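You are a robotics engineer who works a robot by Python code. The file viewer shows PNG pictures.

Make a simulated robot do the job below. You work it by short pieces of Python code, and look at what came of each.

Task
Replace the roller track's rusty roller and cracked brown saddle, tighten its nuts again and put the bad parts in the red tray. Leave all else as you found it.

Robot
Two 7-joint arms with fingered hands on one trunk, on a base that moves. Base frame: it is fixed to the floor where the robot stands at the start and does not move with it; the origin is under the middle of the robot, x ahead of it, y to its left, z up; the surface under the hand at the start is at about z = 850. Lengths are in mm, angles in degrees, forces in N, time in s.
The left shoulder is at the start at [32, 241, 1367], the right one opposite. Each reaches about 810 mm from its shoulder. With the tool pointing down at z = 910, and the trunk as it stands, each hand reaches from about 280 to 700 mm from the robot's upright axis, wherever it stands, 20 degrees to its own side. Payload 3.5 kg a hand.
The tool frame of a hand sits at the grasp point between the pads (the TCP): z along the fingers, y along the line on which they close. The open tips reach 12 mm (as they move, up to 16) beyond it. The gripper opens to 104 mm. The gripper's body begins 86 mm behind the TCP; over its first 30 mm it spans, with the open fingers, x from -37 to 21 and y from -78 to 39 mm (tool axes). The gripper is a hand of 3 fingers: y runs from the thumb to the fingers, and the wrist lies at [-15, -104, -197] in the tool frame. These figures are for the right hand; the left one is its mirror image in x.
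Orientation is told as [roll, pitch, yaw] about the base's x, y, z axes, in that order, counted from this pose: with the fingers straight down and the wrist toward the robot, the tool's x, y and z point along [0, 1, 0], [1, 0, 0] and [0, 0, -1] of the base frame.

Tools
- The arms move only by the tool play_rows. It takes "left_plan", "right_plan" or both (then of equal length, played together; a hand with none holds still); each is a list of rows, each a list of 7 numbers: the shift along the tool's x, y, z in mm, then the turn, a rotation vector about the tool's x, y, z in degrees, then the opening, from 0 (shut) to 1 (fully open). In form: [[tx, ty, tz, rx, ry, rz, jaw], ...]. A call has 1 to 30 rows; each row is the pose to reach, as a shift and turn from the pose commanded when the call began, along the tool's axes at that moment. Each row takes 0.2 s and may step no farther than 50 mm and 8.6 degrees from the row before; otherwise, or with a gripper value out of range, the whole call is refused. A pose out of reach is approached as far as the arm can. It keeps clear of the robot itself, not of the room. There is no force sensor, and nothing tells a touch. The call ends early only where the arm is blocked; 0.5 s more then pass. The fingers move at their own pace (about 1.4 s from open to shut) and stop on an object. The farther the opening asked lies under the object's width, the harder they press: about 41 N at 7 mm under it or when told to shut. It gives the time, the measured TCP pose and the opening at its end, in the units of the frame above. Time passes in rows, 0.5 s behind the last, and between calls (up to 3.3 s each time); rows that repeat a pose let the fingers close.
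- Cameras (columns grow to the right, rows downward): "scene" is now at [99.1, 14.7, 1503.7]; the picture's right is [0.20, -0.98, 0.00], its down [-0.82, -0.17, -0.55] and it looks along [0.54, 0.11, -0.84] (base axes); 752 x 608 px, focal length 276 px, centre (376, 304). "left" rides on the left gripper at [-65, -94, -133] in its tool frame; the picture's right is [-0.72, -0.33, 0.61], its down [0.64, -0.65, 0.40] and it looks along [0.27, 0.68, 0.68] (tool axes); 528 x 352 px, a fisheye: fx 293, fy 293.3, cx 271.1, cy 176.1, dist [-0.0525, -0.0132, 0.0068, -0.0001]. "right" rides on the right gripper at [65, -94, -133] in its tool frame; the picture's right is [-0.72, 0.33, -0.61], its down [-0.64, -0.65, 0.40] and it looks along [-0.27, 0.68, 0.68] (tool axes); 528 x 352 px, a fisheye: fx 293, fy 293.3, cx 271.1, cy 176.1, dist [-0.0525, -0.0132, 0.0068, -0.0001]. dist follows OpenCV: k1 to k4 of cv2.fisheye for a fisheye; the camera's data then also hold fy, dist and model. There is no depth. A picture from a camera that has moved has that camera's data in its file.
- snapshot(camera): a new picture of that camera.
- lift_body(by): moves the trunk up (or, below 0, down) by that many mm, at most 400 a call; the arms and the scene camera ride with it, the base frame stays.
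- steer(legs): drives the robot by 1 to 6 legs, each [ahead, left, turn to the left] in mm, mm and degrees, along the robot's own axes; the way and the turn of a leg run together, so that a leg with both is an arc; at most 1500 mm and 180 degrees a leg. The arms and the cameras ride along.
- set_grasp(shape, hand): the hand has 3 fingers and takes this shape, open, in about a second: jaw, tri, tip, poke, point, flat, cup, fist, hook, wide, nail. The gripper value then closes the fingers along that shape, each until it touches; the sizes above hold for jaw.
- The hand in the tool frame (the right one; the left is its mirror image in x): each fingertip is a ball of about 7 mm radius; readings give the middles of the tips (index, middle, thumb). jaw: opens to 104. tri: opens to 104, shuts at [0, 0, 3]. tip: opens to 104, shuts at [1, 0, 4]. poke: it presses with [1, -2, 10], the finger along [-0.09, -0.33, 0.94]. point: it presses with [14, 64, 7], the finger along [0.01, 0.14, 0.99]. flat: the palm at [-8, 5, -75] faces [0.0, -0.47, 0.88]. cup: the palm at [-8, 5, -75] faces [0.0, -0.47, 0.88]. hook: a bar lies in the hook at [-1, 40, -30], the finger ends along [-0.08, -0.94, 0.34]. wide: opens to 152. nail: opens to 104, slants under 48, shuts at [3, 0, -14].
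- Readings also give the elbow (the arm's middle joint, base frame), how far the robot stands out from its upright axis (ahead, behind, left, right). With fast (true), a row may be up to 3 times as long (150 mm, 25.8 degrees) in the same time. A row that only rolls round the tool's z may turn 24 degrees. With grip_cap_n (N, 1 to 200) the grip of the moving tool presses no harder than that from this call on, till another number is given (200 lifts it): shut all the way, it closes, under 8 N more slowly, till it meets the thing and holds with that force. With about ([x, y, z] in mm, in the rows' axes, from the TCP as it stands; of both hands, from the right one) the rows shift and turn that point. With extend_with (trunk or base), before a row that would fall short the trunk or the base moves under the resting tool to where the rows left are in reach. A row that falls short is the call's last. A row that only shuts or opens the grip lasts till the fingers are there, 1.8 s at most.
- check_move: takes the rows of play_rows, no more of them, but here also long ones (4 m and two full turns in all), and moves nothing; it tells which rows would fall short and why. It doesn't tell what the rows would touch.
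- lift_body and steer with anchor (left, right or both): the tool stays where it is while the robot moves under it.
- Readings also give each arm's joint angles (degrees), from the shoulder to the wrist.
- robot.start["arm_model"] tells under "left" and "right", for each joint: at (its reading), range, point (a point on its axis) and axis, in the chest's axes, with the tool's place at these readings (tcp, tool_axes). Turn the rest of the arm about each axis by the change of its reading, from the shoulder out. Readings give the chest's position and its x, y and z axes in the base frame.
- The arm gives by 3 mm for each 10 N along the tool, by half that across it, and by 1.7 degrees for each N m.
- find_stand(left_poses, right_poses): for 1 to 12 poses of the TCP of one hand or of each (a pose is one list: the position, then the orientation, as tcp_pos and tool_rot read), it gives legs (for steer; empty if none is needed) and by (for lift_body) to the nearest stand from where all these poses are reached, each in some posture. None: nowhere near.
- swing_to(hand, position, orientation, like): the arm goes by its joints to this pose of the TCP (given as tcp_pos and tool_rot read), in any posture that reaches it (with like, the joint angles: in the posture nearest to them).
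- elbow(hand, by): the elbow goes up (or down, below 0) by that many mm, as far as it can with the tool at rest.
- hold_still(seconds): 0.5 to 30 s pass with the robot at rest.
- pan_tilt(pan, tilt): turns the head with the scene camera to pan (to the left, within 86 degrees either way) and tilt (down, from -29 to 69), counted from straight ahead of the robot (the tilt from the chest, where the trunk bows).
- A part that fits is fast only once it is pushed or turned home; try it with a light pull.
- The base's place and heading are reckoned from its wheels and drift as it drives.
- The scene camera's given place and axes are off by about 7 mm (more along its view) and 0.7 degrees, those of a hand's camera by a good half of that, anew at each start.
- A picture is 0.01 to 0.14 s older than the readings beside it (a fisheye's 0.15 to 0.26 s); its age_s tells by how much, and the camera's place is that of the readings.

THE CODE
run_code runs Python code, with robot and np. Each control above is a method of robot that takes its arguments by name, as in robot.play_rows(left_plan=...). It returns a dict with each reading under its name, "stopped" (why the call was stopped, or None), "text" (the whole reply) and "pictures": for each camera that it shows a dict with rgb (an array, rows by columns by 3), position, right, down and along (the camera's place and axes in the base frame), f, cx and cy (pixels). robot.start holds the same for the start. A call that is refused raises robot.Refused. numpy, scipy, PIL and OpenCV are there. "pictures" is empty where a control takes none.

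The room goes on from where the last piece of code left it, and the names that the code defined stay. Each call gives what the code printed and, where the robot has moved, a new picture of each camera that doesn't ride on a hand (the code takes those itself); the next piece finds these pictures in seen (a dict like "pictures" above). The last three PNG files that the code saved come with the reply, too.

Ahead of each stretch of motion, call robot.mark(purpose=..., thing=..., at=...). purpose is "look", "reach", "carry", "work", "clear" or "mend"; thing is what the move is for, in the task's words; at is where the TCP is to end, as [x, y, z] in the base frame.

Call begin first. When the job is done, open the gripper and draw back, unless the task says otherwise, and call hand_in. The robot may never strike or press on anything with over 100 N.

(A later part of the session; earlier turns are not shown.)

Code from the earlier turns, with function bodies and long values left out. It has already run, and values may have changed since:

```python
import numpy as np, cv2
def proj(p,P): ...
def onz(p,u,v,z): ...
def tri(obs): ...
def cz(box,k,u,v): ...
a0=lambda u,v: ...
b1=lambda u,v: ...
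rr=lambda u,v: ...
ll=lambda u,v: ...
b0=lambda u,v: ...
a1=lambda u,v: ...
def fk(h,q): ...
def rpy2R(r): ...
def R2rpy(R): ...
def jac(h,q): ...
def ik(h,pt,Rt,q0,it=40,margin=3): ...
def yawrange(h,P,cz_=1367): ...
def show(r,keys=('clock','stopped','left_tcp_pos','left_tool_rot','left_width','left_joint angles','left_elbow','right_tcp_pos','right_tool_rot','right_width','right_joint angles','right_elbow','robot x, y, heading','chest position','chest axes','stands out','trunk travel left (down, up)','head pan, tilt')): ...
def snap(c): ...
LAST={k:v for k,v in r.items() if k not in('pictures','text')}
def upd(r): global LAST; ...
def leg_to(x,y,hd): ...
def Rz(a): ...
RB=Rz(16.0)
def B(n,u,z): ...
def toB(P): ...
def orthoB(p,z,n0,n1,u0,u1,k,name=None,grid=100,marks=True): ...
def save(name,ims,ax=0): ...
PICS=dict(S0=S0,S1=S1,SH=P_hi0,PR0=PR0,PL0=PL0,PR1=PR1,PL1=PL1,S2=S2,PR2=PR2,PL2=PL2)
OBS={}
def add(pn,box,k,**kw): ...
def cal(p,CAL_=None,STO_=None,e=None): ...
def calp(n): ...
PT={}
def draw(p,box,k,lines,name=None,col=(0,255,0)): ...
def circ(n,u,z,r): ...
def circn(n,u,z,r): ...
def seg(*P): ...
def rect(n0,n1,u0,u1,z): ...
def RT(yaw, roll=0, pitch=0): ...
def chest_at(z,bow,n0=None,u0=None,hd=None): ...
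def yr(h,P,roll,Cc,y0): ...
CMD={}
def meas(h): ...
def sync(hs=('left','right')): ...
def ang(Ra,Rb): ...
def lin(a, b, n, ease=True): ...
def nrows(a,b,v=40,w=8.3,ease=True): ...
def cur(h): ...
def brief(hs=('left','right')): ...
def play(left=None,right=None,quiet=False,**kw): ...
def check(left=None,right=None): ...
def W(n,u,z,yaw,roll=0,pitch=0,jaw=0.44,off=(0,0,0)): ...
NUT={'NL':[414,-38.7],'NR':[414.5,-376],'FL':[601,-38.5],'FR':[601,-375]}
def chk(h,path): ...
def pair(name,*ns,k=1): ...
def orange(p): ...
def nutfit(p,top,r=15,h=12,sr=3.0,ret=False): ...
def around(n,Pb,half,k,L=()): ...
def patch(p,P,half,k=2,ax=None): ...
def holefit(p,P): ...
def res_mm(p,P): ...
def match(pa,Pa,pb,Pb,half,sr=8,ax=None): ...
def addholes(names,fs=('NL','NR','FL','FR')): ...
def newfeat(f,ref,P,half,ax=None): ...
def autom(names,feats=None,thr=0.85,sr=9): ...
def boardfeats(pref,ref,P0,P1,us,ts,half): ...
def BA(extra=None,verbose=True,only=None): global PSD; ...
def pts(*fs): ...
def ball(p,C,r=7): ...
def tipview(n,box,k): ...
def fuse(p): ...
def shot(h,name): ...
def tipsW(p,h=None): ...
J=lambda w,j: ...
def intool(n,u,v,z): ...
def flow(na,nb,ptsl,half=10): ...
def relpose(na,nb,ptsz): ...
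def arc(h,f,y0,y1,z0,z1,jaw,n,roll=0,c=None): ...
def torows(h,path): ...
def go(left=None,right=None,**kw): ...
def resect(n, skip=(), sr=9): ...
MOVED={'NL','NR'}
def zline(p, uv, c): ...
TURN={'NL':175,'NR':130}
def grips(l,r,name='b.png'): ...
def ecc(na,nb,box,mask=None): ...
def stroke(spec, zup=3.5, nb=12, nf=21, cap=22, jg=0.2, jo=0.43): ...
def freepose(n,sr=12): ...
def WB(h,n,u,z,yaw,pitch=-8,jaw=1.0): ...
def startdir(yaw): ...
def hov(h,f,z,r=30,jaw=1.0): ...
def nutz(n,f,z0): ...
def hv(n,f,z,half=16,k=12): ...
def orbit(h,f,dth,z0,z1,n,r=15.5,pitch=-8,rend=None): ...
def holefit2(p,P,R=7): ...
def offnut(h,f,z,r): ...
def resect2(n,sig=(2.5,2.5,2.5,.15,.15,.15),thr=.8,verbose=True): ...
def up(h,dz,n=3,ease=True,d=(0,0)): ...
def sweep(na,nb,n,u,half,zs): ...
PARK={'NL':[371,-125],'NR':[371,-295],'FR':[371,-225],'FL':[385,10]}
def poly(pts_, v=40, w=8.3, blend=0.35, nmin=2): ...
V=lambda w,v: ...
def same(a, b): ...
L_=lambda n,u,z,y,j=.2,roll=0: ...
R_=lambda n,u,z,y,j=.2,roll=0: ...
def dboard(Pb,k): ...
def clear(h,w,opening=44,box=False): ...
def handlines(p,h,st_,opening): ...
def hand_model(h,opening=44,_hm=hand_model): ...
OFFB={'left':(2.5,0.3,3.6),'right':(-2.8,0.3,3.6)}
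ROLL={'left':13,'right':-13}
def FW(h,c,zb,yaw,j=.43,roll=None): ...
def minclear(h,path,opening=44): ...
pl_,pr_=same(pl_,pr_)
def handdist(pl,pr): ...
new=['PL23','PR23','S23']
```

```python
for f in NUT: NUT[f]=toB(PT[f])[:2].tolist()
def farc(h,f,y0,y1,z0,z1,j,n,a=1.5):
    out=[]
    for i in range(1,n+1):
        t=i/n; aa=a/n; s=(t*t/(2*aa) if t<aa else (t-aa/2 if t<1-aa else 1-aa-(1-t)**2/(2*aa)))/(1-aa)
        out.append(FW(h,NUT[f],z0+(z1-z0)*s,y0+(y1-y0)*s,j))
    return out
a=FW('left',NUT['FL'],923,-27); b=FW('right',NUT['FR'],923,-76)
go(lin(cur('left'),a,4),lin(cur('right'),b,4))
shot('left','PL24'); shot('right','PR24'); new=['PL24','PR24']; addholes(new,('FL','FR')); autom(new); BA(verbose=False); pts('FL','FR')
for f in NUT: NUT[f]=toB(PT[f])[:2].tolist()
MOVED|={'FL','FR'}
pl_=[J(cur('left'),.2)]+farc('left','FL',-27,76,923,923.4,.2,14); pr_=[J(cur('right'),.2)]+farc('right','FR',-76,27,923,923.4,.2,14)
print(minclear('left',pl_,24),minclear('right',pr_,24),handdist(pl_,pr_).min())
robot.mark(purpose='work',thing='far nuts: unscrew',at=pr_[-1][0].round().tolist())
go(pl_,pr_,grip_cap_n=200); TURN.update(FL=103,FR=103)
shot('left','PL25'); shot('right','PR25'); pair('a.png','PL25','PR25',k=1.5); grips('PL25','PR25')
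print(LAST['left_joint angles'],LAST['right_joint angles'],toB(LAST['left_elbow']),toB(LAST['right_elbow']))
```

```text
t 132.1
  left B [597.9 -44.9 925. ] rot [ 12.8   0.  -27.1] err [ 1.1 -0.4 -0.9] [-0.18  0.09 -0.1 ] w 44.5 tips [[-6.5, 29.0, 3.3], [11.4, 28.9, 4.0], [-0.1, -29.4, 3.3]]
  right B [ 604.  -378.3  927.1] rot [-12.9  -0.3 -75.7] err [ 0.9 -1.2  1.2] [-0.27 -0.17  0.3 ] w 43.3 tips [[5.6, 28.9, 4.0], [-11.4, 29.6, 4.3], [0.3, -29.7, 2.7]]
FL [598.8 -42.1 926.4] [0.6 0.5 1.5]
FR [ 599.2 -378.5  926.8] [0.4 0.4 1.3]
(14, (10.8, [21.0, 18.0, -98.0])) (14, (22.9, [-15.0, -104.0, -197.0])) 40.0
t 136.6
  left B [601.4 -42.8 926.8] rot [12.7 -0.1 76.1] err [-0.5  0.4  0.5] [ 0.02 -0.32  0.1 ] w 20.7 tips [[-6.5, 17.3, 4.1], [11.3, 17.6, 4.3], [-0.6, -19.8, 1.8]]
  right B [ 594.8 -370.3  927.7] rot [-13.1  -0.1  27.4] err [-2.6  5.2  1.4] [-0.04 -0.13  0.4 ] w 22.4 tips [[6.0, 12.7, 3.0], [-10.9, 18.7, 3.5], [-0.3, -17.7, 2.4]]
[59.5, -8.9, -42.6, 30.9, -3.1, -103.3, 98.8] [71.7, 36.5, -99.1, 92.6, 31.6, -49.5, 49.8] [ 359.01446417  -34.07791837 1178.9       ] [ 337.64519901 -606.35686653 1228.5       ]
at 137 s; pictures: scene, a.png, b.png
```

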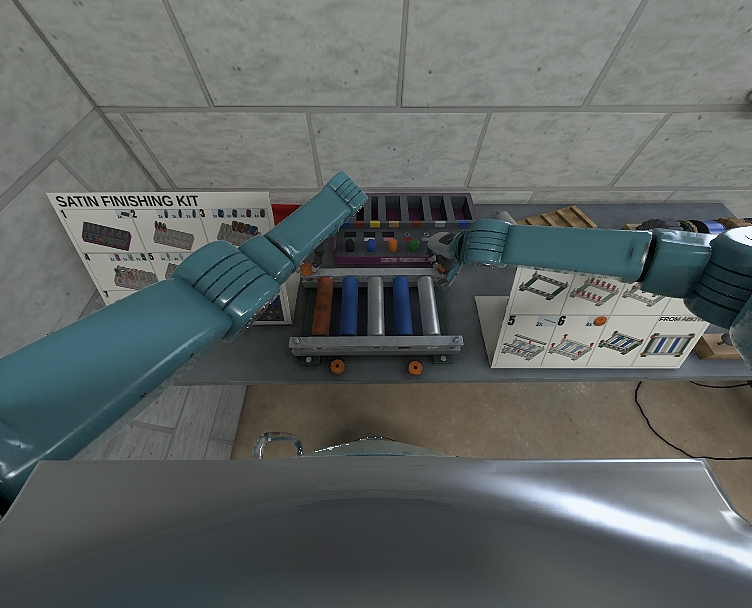

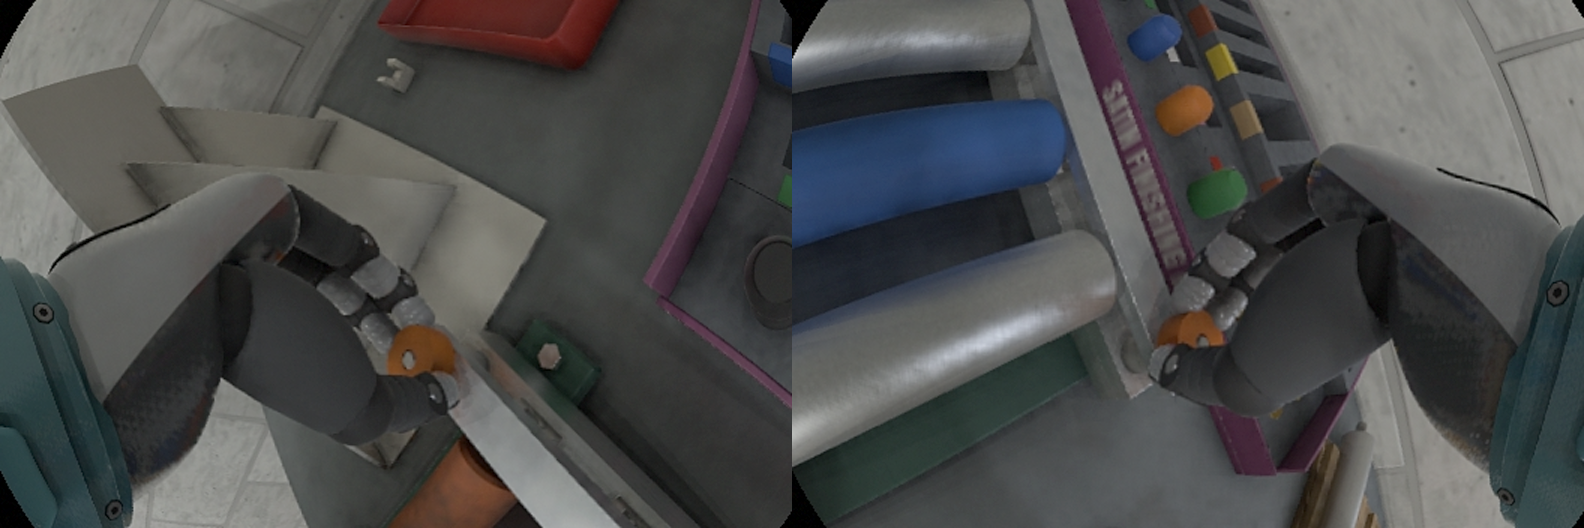

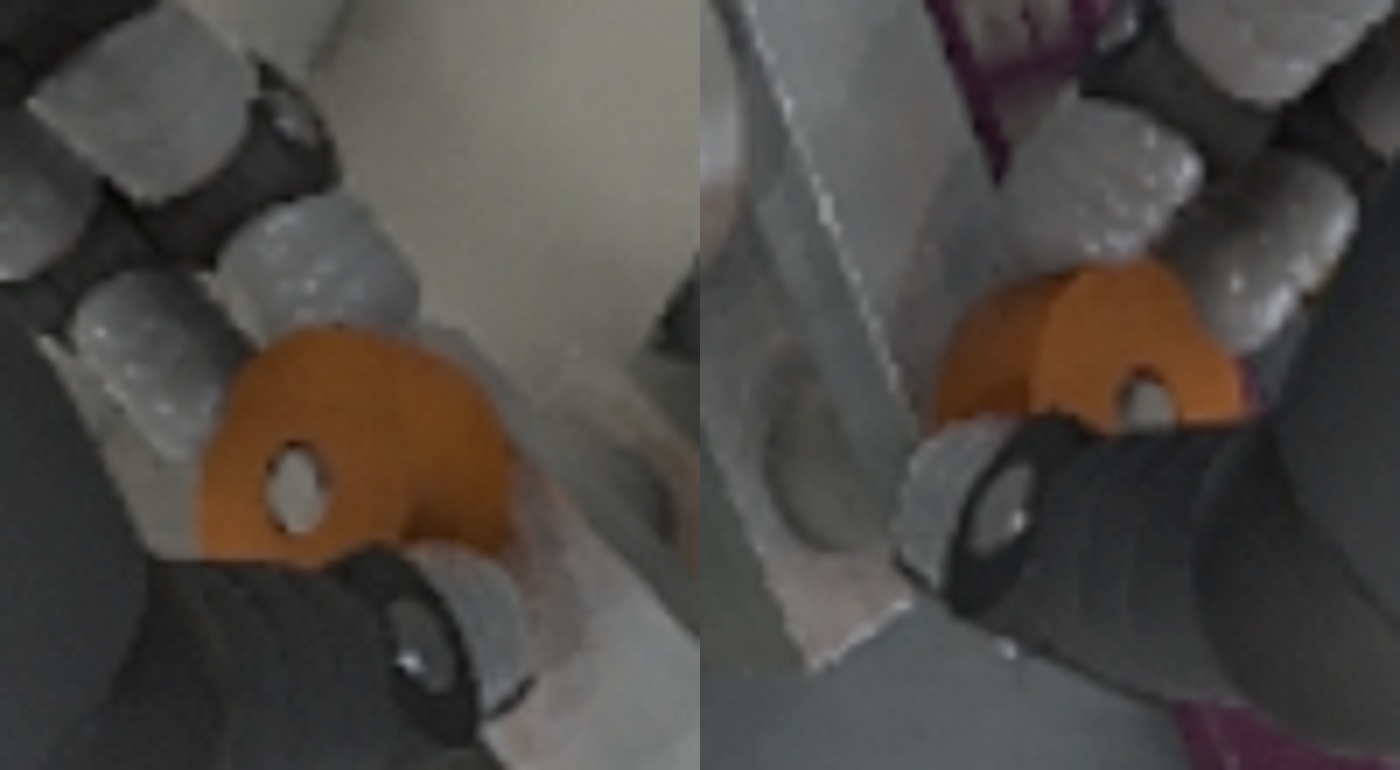

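```python
print('saddle',[toB(onz(cal(PICS['PL25']),395/1.5,78/1.5,z)).round() for z in (851,861)])
RNG={'left':(-27,76),'right':(-81,22)}; FN={'left':'FL','right':'FR'}; YNOW={'left':76,'right':27}; ZB={'left':923.4,'right':923.4}
def fcycle(sgn,hands=('left','right'),cap=22,dz=0.43,extra=0,nf=9,nb=7,quiet=True):
    P={}
    for h in hands:
        y0,y1=RNG[h] if sgn>0 else RNG[h][::-1]; f=FN[h]; zc=toB(CMD[h][0]+CMD[h][1]@OFFB[h])[2]
        back=farc(h,f,YNOW[h],y0,zc,ZB[h],.42,nb)
        P[h]=[J(cur(h),.42)]+back+[J(back[-1],.2)]+farc(h,f,y0,y1,ZB[h],ZB[h]+sgn*dz+extra,.2,nf)
    go(**P,fast=True,grip_cap_n=cap,quiet=quiet)
    for h in hands:
        y0,y1=RNG[h] if sgn>0 else RNG[h][::-1]; YNOW[h]=y1; ZB[h]+=sgn*dz; TURN[FN[h]]+=y1-y0
for i in range(4):
    fcycle(1,quiet=False)
print(TURN); shot('left','PL26'); shot('right','PR26'); grips('PL26','PR26'); print(toB(LAST['left_elbow']),toB(LAST['right_elbow']))
```

```text
saddle [array([729., 254., 851.]), array([726., 232., 861.])]
t 142.3
  left B [601.1 -43.2 926.4] rot [12.9  0.2 75.8] err [-0.8  0.  -0.4] [-0.22 -0.05 -0.2 ] w 22.6 tips [[-6.5, 17.3, 4.1], [11.3, 17.6, 4.3], [0.1, -19.1, 3.0]]
  right B [ 596.3 -375.9  926.5] rot [-13.2   0.1  22.2] err [-1.3 -0.6 -0.2] [-0.22  0.02  0.2 ] w 22.9 tips [[6.5, 17.6, 4.0], [-11.0, 17.2, 3.9], [0.4, -18.3, 3.2]]
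t 148.3
  left B [602.2 -43.4 927.7] rot [13.  -0.1 76.4] err [ 0.3 -0.2  0.5] [ 0.1  -0.02  0.4 ] w 22.9 tips [[-6.5, 17.3, 4.1], [11.3, 17.6, 4.3], [-0.8, -20.1, 3.0]]
  right B [ 596.8 -374.7  928. ] rot [-13.2  -0.1  22. ] err [-0.8  0.6  0.9] [-0.15 -0.17 -0.  ] w 20.5 tips [[6.5, 17.6, 4.0], [-11.0, 18.8, 4.1], [0.3, -20.2, 2.7]]
t 154.3
  left B [600.9 -43.9 928.9] rot [13.   0.  76.1] err [-1.  -0.7  1.3] [ 0.  -0.   0.1] w 22.6 tips [[-6.5, 18.9, 4.3], [11.3, 17.6, 4.3], [-0.9, -19.0, 2.3]]
  right B [ 595.9 -376.2  928.1] rot [-13.4  -0.1  22.3] err [-1.7 -0.9  0.5] [-0.33 -0.24  0.3 ] w 23.1 tips [[7.2, 17.7, 3.7], [-10.7, 17.6, 2.8], [-0.7, -17.8, 2.7]]
t 160.4
  left B [601.5 -44.  927.8] rot [12.9  0.  76. ] err [-0.4 -0.8 -0.3] [-0.02 -0.1   0.  ] w 22.0 tips [[-6.0, 16.9, 3.5], [11.6, 19.1, 4.5], [-0.3, -17.8, 3.3]]
  right B [ 598.5 -374.8  928.4] rot [-13.4  -0.3  22.5] err [0.9 0.5 0.4] [-0.26 -0.43  0.5 ] w 23.1 tips [[6.4, 16.7, 4.4], [-10.0, 17.9, 3.4], [-0.5, -19.0, 1.3]]
{'NL': 1175, 'NR': 910, 'FL': 515, 'FR': 515}
[ 373.49589641  -15.86396437 1198.8       ] [ 338.17237904 -600.89041601 1225.8       ]
at 160 s; pictures: scene, b.png
```

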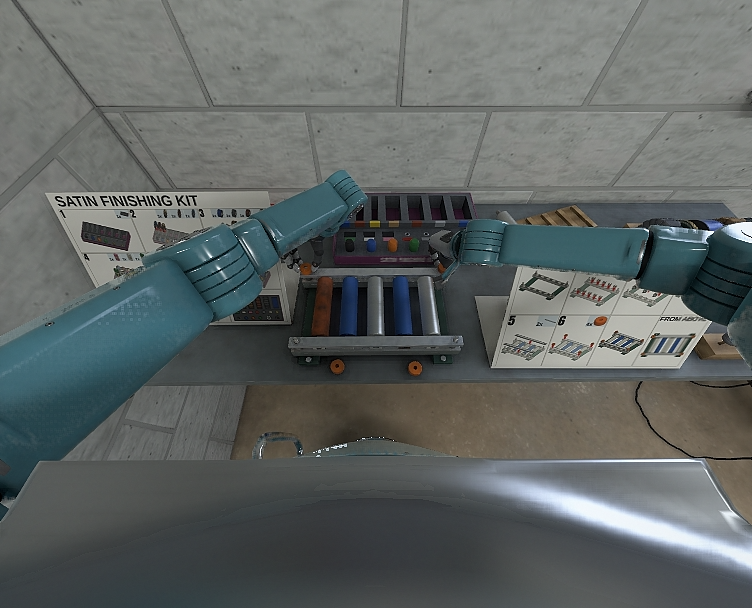

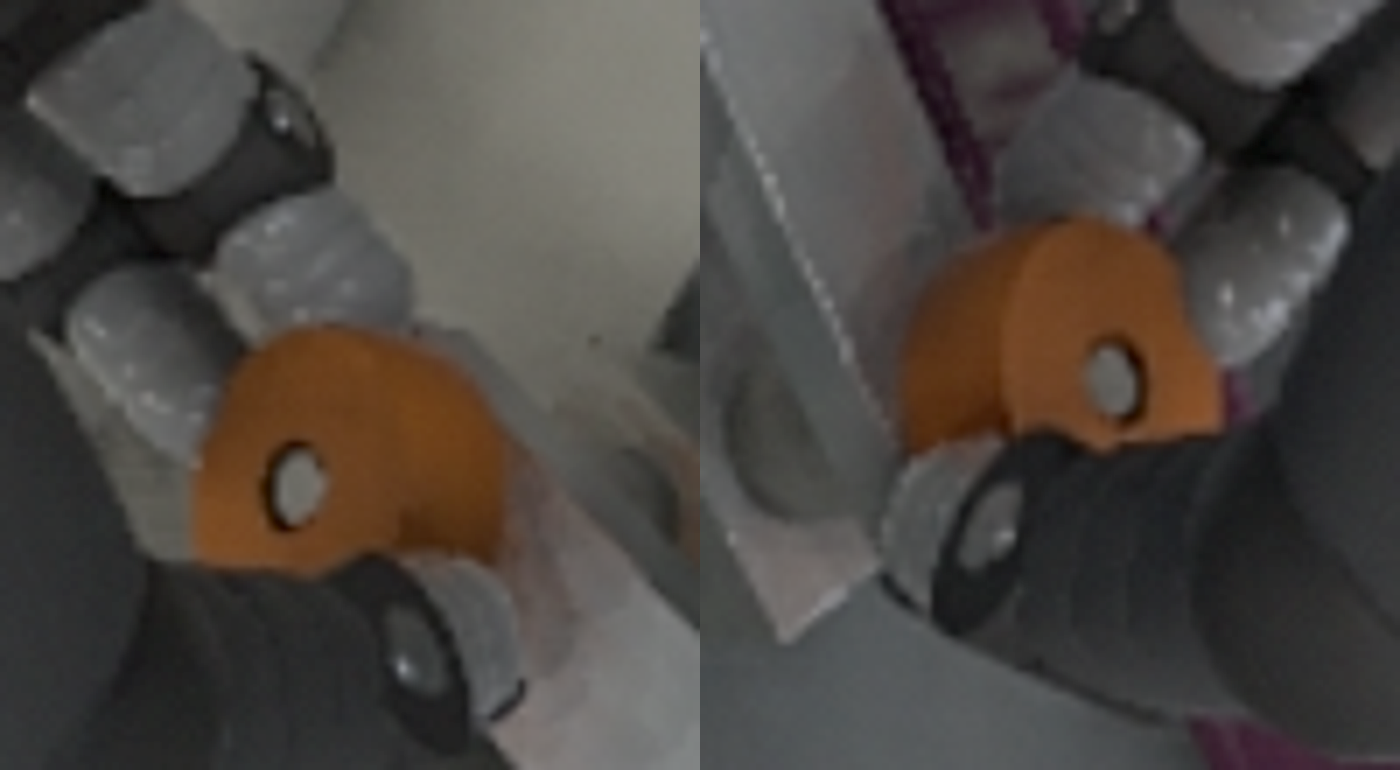

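```python
for i in range(7):
    fcycle(1,quiet=(i<6),extra=(2 if i==6 else 0))
print(TURN); shot('left','PL27'); shot('right','PR27'); grips('PL27','PR27'); print(toB(LAST['left_elbow']),toB(LAST['right_elbow']))
```

```text
t 203.0
  left B [600.7 -44.3 930.9] rot [12.8  0.3 75.9] err [-1.2 -1.1 -2.2] [-0.34 -0.12 -0.1 ] w 23.3 tips [[-7.0, 18.6, 3.4], [11.7, 17.7, 2.3], [-0.1, -18.3, 2.8]]
  right B [ 597.1 -375.4  932.4] rot [-13.4  -0.2  22.1] err [-0.6 -0.1 -0.6] [-0.3  -0.34  0.1 ] w 22.9 tips [[6.2, 16.7, 4.4], [-11.1, 18.0, 3.6], [0.9, -19.1, 1.8]]
{'NL': 1175, 'NR': 910, 'FL': 1236, 'FR': 1236}
[ 377.03402048   -7.5158102  1205.3       ] [ 343.88620936 -601.28047117 1230.8       ]
at 203 s; pictures: scene, b.png
```

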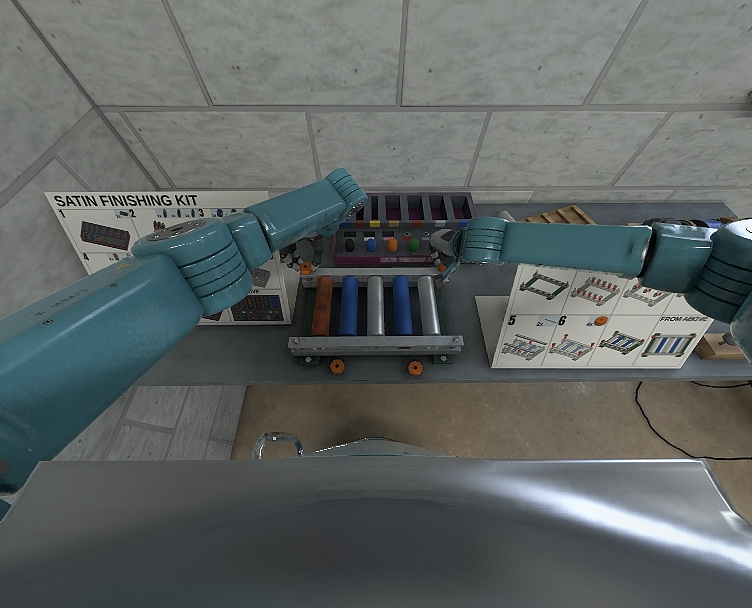

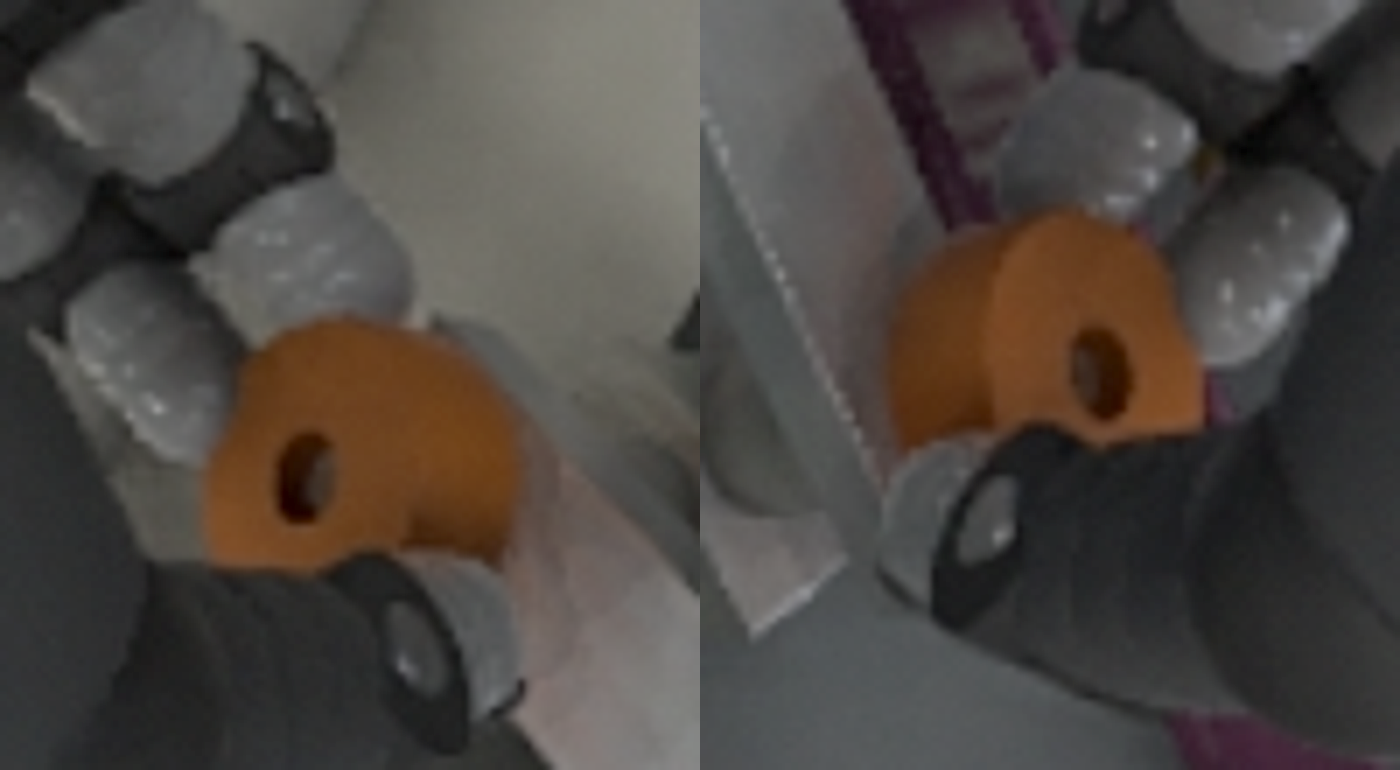

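```python
ZB['left']-=0.6; ZB['right']-=0.6
fcycle(1); fcycle(1,quiet=False,extra=3)
print(TURN); shot('left','PL28'); shot('right','PR28'); grips('PL28','PR28')
```

```text
t 215.0
  left B [601.5 -43.3 933.6] rot [13.   0.3 76.3] err [-0.4 -0.1 -0.7] [-0.29  0.07  0.3 ] w 20.6 tips [[-4.9, 16.4, 4.7], [11.7, 17.7, 4.9], [-0.8, -20.1, 3.2]]
  right B [ 596.9 -374.8  932.5] rot [-13.2   0.   21.8] err [-0.7  0.4 -1.8] [-0.19 -0.07 -0.2 ] w 22.2 tips [[5.8, 16.6, 4.4], [-11.3, 17.5, 4.8], [0.8, -18.6, 2.0]]
{'NL': 1175, 'NR': 910, 'FL': 1442, 'FR': 1442}
at 215 s; pictures: scene, b.png
```

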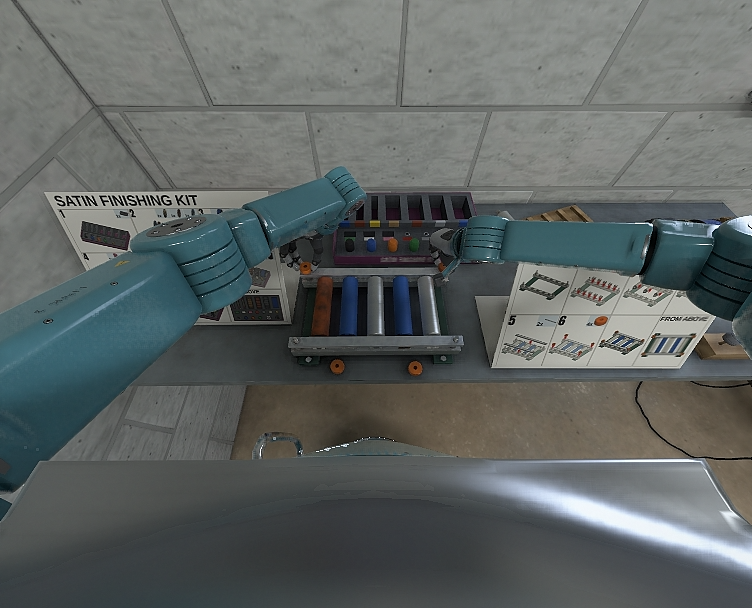

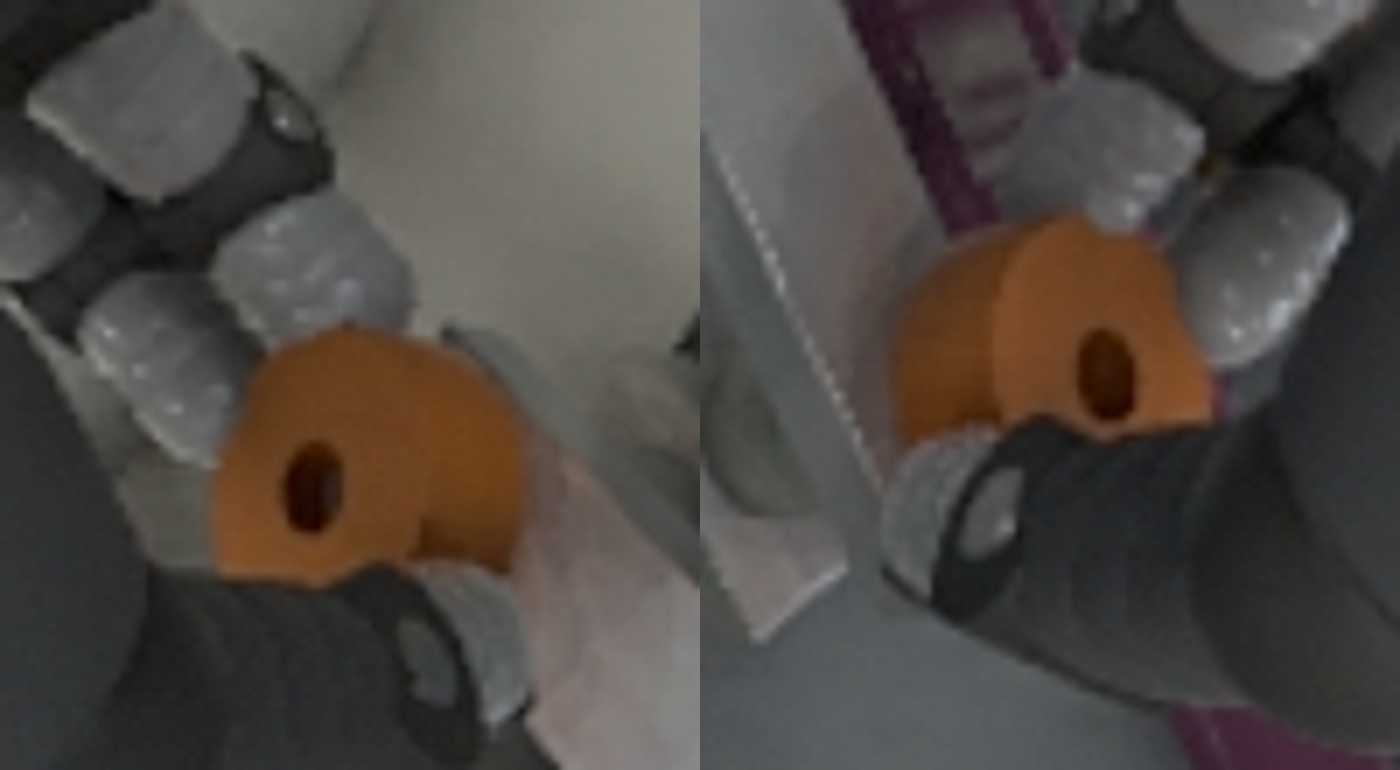

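```python
fcycle(1,quiet=False,extra=3)
print(TURN); shot('left','PL29'); shot('right','PR29'); grips('PL29','PR29')
```

```text
t 220.9
  left B [602.7 -43.3 934.6] rot [13.   0.3 76. ] err [ 0.9 -0.1 -0.2] [-0.29  0.07 -0.  ] w 20.6 tips [[-4.9, 16.4, 4.7], [11.0, 18.5, 3.8], [0.5, -19.2, 2.7]]
  right B [ 596.1 -374.1  935.1] rot [-13.6  -0.2  22. ] err [-1.5  1.2  0.4] [-0.48 -0.41 -0.  ] w 22.0 tips [[5.8, 16.6, 4.4], [-10.7, 18.5, 3.7], [0.8, -18.6, 2.0]]
{'NL': 1175, 'NR': 910, 'FL': 1545, 'FR': 1545}
at 221 s; pictures: scene, b.png
```

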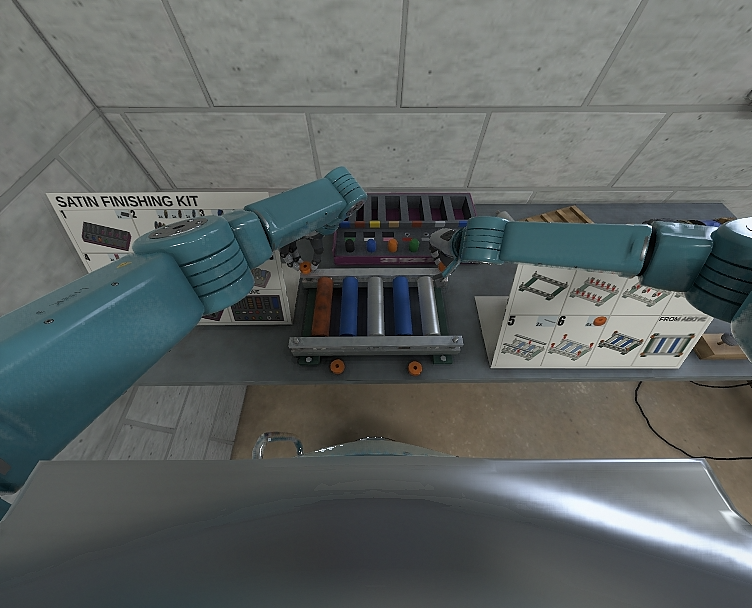

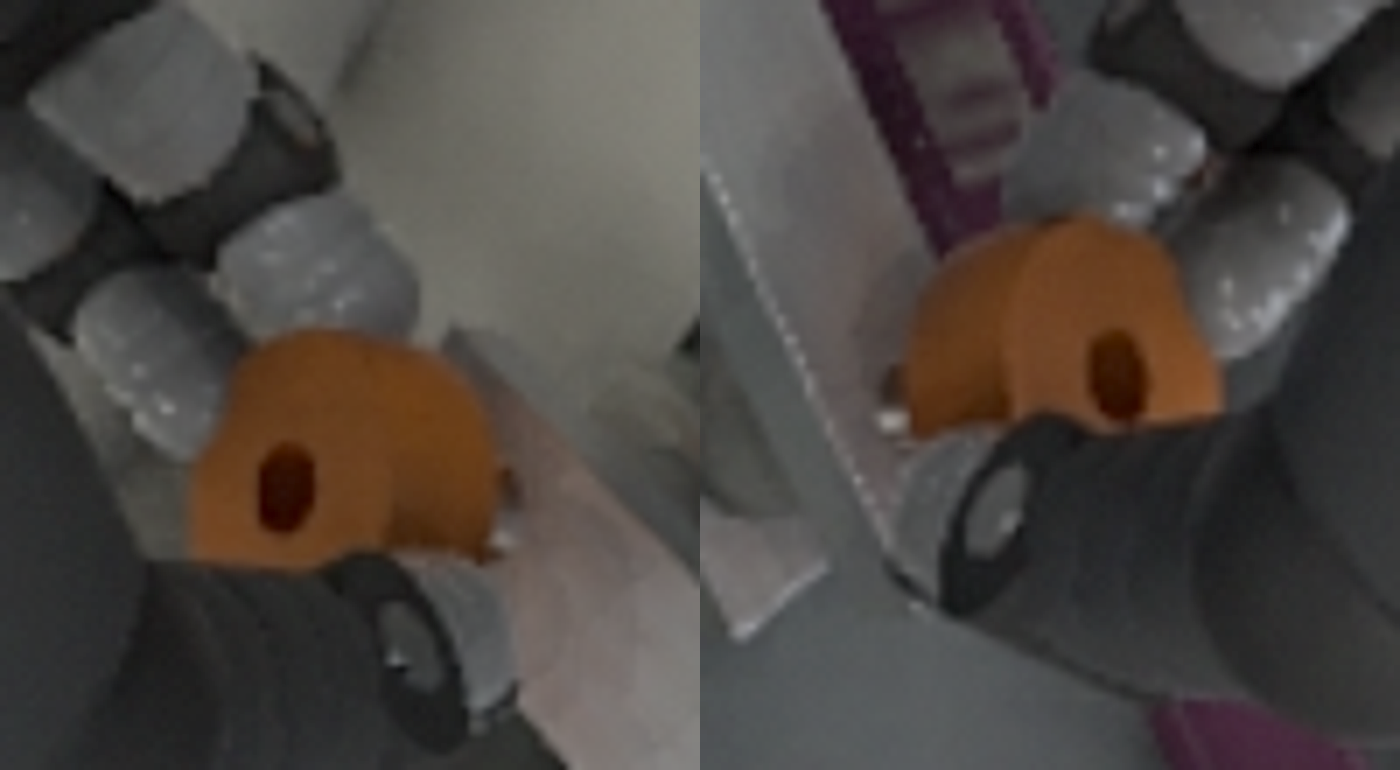

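```python
PARK['FL']=[385,10]; PARK['FR']=[371,-215]
zl=toB(CMD['left'][0]+CMD['left'][1]@OFFB['left'])[2]; zr=toB(CMD['right'][0]+CMD['right'][1]@OFFB['right'])[2]
pl_=poly([cur('left'),V(FW('left',NUT['FL'],zl+20,76,.2),10),FW('left',[560,-65],962,50,.2),FW('left',[400,0],955,-10,.2),FW('left',PARK['FL'],885,-15,.2),V(FW('left',PARK['FL'],860.5,-15,.2),10)])
pr_=poly([cur('right'),V(FW('right',NUT['FR'],zr+20,22,.2),10),FW('right',[540,-320],962,25,.2),FW('right',[368,-215],955,85,.2),FW('right',PARK['FR'],885,90,.2),V(FW('right',PARK['FR'],860.5,90,.2),10)])
pl_,pr_=same(pl_,pr_); print(len(pl_),minclear('left',pl_,24),minclear('right',pr_,24),handdist(pl_,pr_))
r=robot.check_move(left_plan=torows('left',pl_),right_plan=torows('right',pr_)); print(r['text'].split('\n')[0])
```

```text
19 (1, (5.3, [21.0, 18.0, -98.0])) (0, (34.4, [-15.0, -104.0, -197.0])) [148. 149. 139. 116.  82.  59.  46.  40.  39.  44.  51.  65.  84. 102. 115. 123. 123. 123. 123.]
every row is in reach
at 221 s; pictures: scene
```

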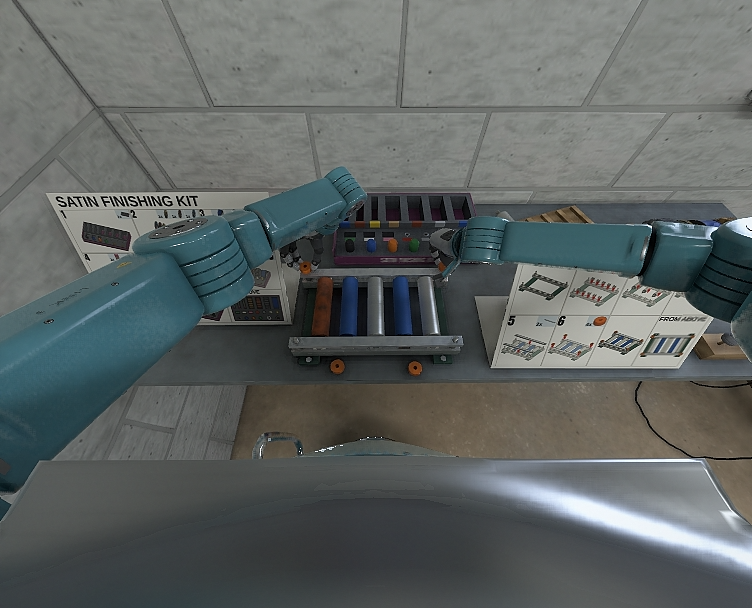

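```python
PARK['FL']=[371,-205]; PARK['FR']=[378,-436]
pl_=poly([cur('left'),V(FW('left',NUT['FL'],zl+20,56,.2),10),FW('left',[550,-80],962,30,.2),FW('left',[368,-205],955,-85,.2),FW('left',PARK['FL'],885,-90,.2),V(FW('left',PARK['FL'],861,-90,.2),10)])
pr_=poly([cur('right'),V(FW('right',NUT['FR'],zr+20,18,.2),10),FW('right',[540,-375],962,10,.2),FW('right',[390,-425],955,5,.2),FW('right',PARK['FR'],925,5,.2),FW('right',PARK['FR'],885,5,.2),V(FW('right',PARK['FR'],861,5,.2),10)])
pl_,pr_=same(pl_,pr_); print(len(pl_),minclear('left',pl_,24),minclear('right',pr_,40),handdist(pl_,pr_))
def boxdist(h,path,lo,hi,opening=44):
    P,R=hand_model(h,opening); out=[]
    for w in path:
        X=(w[0]+P@w[1].T)@RB; out.append((np.linalg.norm(np.maximum(0,np.maximum(np.array(lo)-X,X-np.array(hi))),axis=1)-R).min())
    return np.round(out,1)
print(boxdist('right',pr_,(400,-397,850),(426,-24,915),40)[-8:],boxdist('left',pl_,(400,-397,850),(426,-24,915),40)[-8:])
```

```text
26 (0, (8.2, [21.0, 18.0, -98.0])) (18, (18.4, [-11.0, 28.0, 4.0])) [148. 146. 136. 124. 112.  85.  66.  57.  53.  58.  68.  79.  92. 107. 122. 138. 152. 140. 128. 111.  96.  98. 104. 106. 108. 108.]
[13.5  9.2  5.1  3.5  2.2  1.4  0.9  0.3] [30.9 34.4 30.4 13.1 12.7 12.6 12.6 12.6]
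at 221 s; pictures: none, as the robot has not moved
```

```python
for c,y in (([378,-442],5),([374,-442],0),([374,-440],-5),([372,-444],5)):
    w=[FW('right',c,z,y) for z in (861,880,900)]; print(c,y,minclear('right',w,40),boxdist('right',w,(400,-397,850),(426,-24,915),40))
PARK['FR']=[374,-443]
pr_=poly([cur('right'),V(FW('right',NUT['FR'],zr+20,18,.2),10),FW('right',[540,-375],962,10,.2),FW('right',[385,-432],955,0,.2),FW('right',PARK['FR'],925,0,.2),FW('right',PARK['FR'],885,0,.2),V(FW('right',PARK['FR'],861,0,.2),10)])
pl_,pr_=same(pl_,pr_); print(len(pl_),minclear('right',pr_,40),handdist(pl_,pr_).min())
robot.mark(purpose='carry',thing='far nuts',at=pr_[-1][0].round().tolist())
go(pl_,pr_)
shot('left','PL30'); shot('right','PR30'); pair('a.png','PL30','PR30',k=1.5); grips('PL30','PR30')
```

```text
[378, -442] 5 (2, (13.1, [-11.0, 28.0, 4.0])) [ 6.  10.6 17.7]
[374, -442] 0 (2, (9.5, [-11.0, 28.0, 4.0])) [ 9.1 14.2 21. ]
[374, -440] -5 (2, (9.0, [-11.0, 28.0, 4.0])) [10.5 16.1 22.5]
[372, -444] 5 (2, (9.6, [-11.0, 28.0, 4.0])) [ 7.9 12.5 19.6]
26 (18, (8.4, [-11.0, 28.0, 4.0])) 54.0
t 226.6
  left B [ 367.  -204.1  864.6] rot [ 12.9  -0.1 -90. ] err [-0.8  0.6  0.7] [-0.1  0.1 -0. ] w 22.0 tips [[-4.9, 16.4, 4.7], [11.0, 18.5, 3.8], [0.1, -21.1, 2.7]]
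  right B [ 375. -441.  865.] rot [-13.1  -0.2   0.2] err [ 1.3 -1.6  1.1] [-0.1 -0.2  0.2] w 22.2 tips [[6.1, 15.9, 4.1], [-10.7, 18.5, 3.7], [0.1, -18.5, 3.0]]
at 227 s; pictures: scene, a.png, b.png
```

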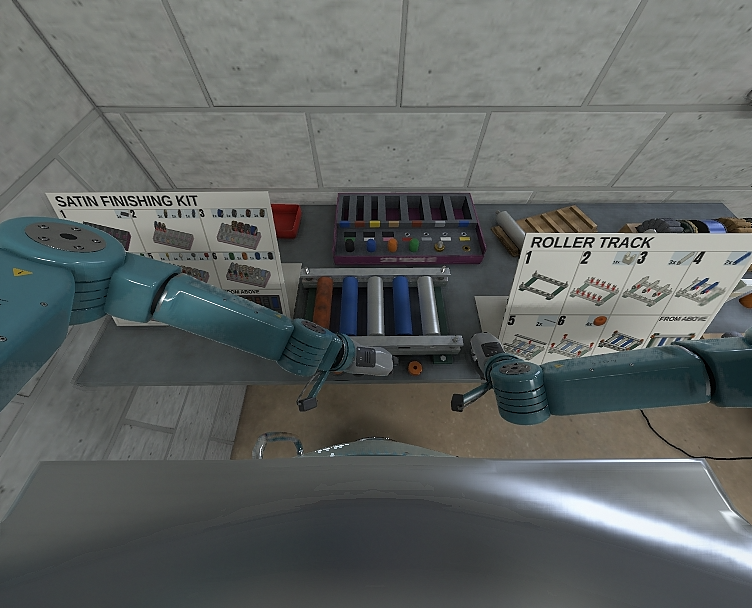

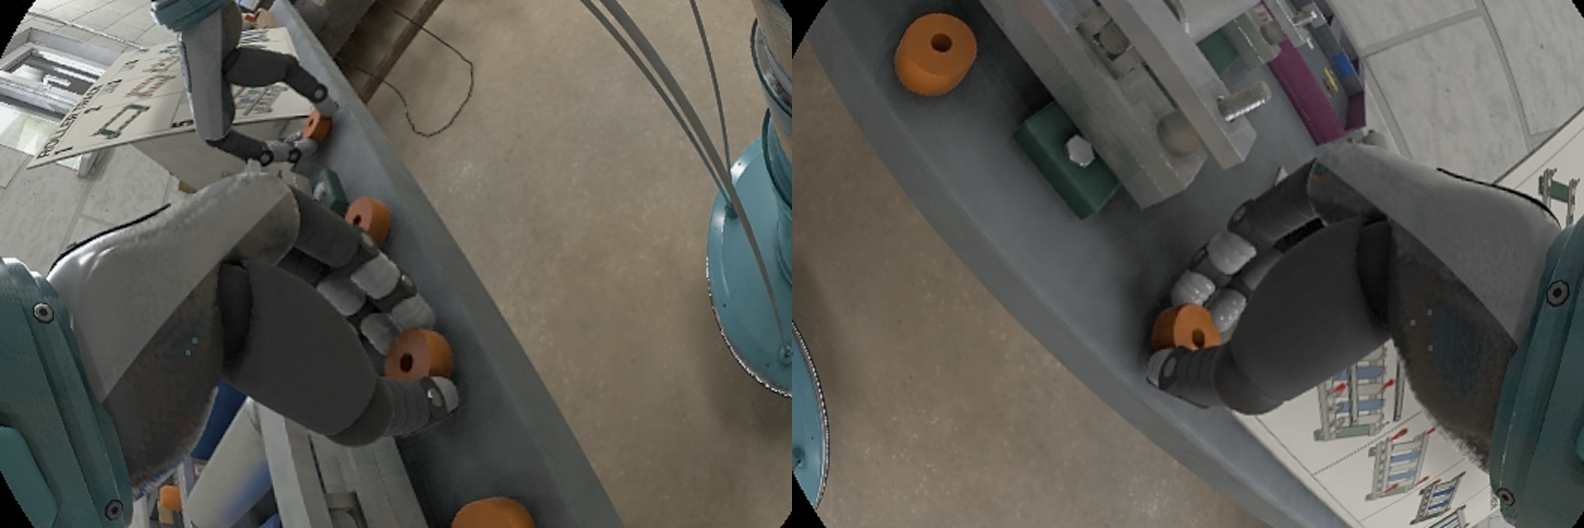

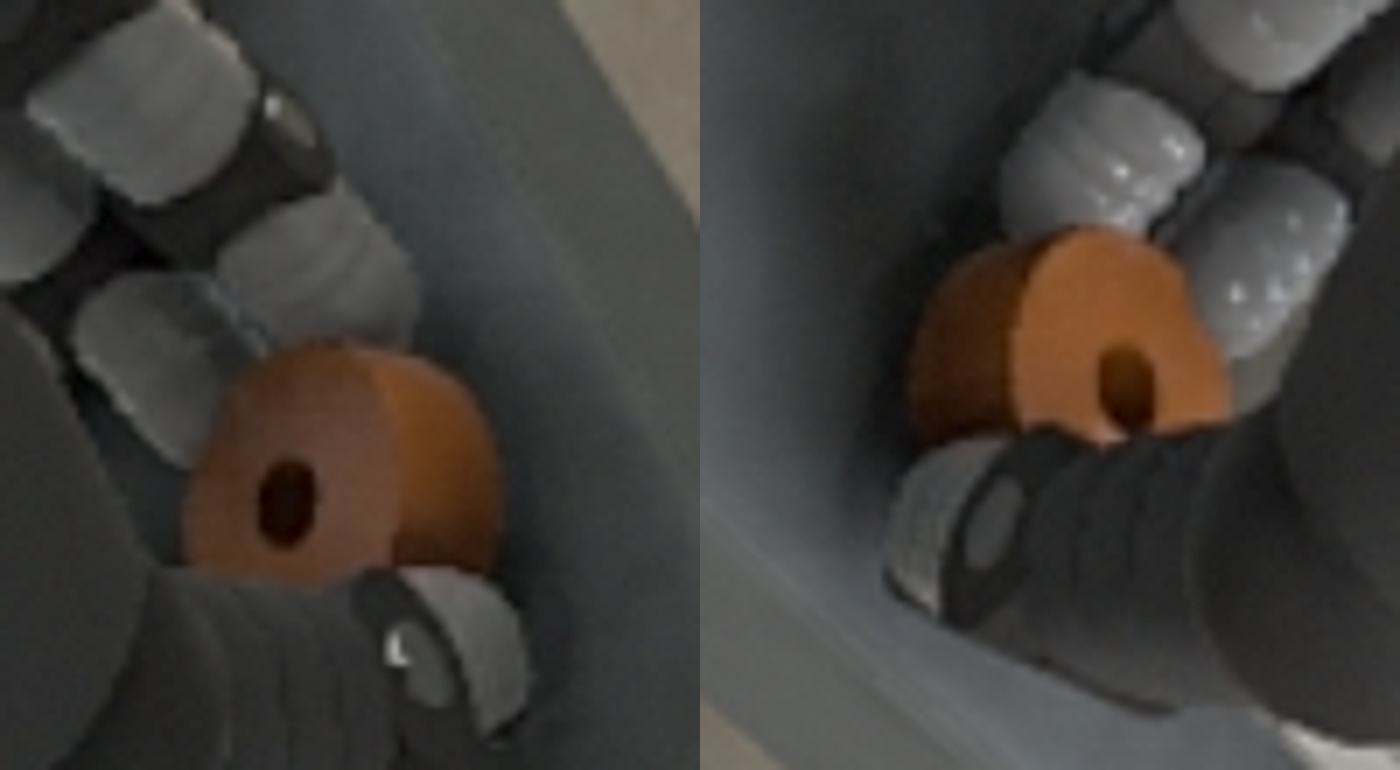

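```python
for n in ('PR21','PL21','PR30'): resect2(n,sig=(.8,.8,.8,.1,.1,.1),thr=.75)
# track frame from the four studs
def tf():
    S_=np.array([toB(PT[f]) for f in ('NL','NR','FL','FR')]); c=S_.mean(0); du=(S_[0]-S_[1]+S_[2]-S_[3])/2; dn=(S_[2]-S_[0]+S_[3]-S_[1])/2
    a=(np.arctan2(-du[0],du[1])*336+np.arctan2(dn[1],dn[0])*100)/436; return c,np.degrees(a),np.linalg.norm(du[:2]),np.linalg.norm(dn[:2])
TC,TA,LU,LN=tf(); print(TC,TA,LU,LN)
def T(P):
    P=np.asarray(P,float); return P@Rz(TA).T+[TC[0],TC[1],0]
def box3(n0,n1,u0,u1,z0,z1): return [T(rect(n0,n1,u0,u1,z1)),T(rect(n0,n1,u0,u1,z0))]+[T(seg([a,b,z0],[a,b,z1])) for a in(n0,n1) for b in(u0,u1)]
def model(bw=10,be=16,bt=913.5,bb=907.5,rw=11,re=18,rt=888,rb=862,R=19.5,rz=898,rl=80,pitch=62,st=927.5):
    L=[]
    for s in(-1,1):
        n=s*LN/2
        L+=[(l,(255,255,0)) for l in box3(n-bw,n+bw,-LU/2-be,LU/2+be,bb,bt)]+[(l,(0,255,255)) for l in box3(n-rw,n+rw,-LU/2-re,LU/2+re,rb,rt)]
        for u in(-LU/2,LU/2): L+=[T(circ(n,u,st,3.5)),T(circ(n,u,bt,5))]
        for i in range(-2,3): L.append((T(circn(s*rl,i*pitch,rz,R)),(255,0,255)))
    return L
M=model()
draw(calp('PR30'),(150,0,340,150),7,M,'a.png')
save('b.png',[draw(calp('PR21'),(160,190,280,290),6,M),draw(calp('PL21'),(280,190,400,290),6,M)],1)
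draw(calp('PR5'),(0,0,290,300),4,M,'c.png')
```

```text
PR21 ['bL', 'bR', 'lb01', 'lb02', 'lb12'] cam shift B [-0.1 -0.2 -0.3] [-0.08 -0.01  0.1 ] res 0.26
PL21 ['bL', 'lb01'] cam shift B [-1.4  0.7 -1.4] [-0.17 -0.03 -0.87] res 0.75
PR30 ['bR'] cam shift B [-1.   0.6 -1.2] [-0.02 -0.05 -0.02] res 0.09
[ 505.6547714  -210.5477983   926.45911161] 0.08542276446841648 336.6147864273732 186.67771861686842
at 227 s; pictures: a.png, b.png, c.png
```

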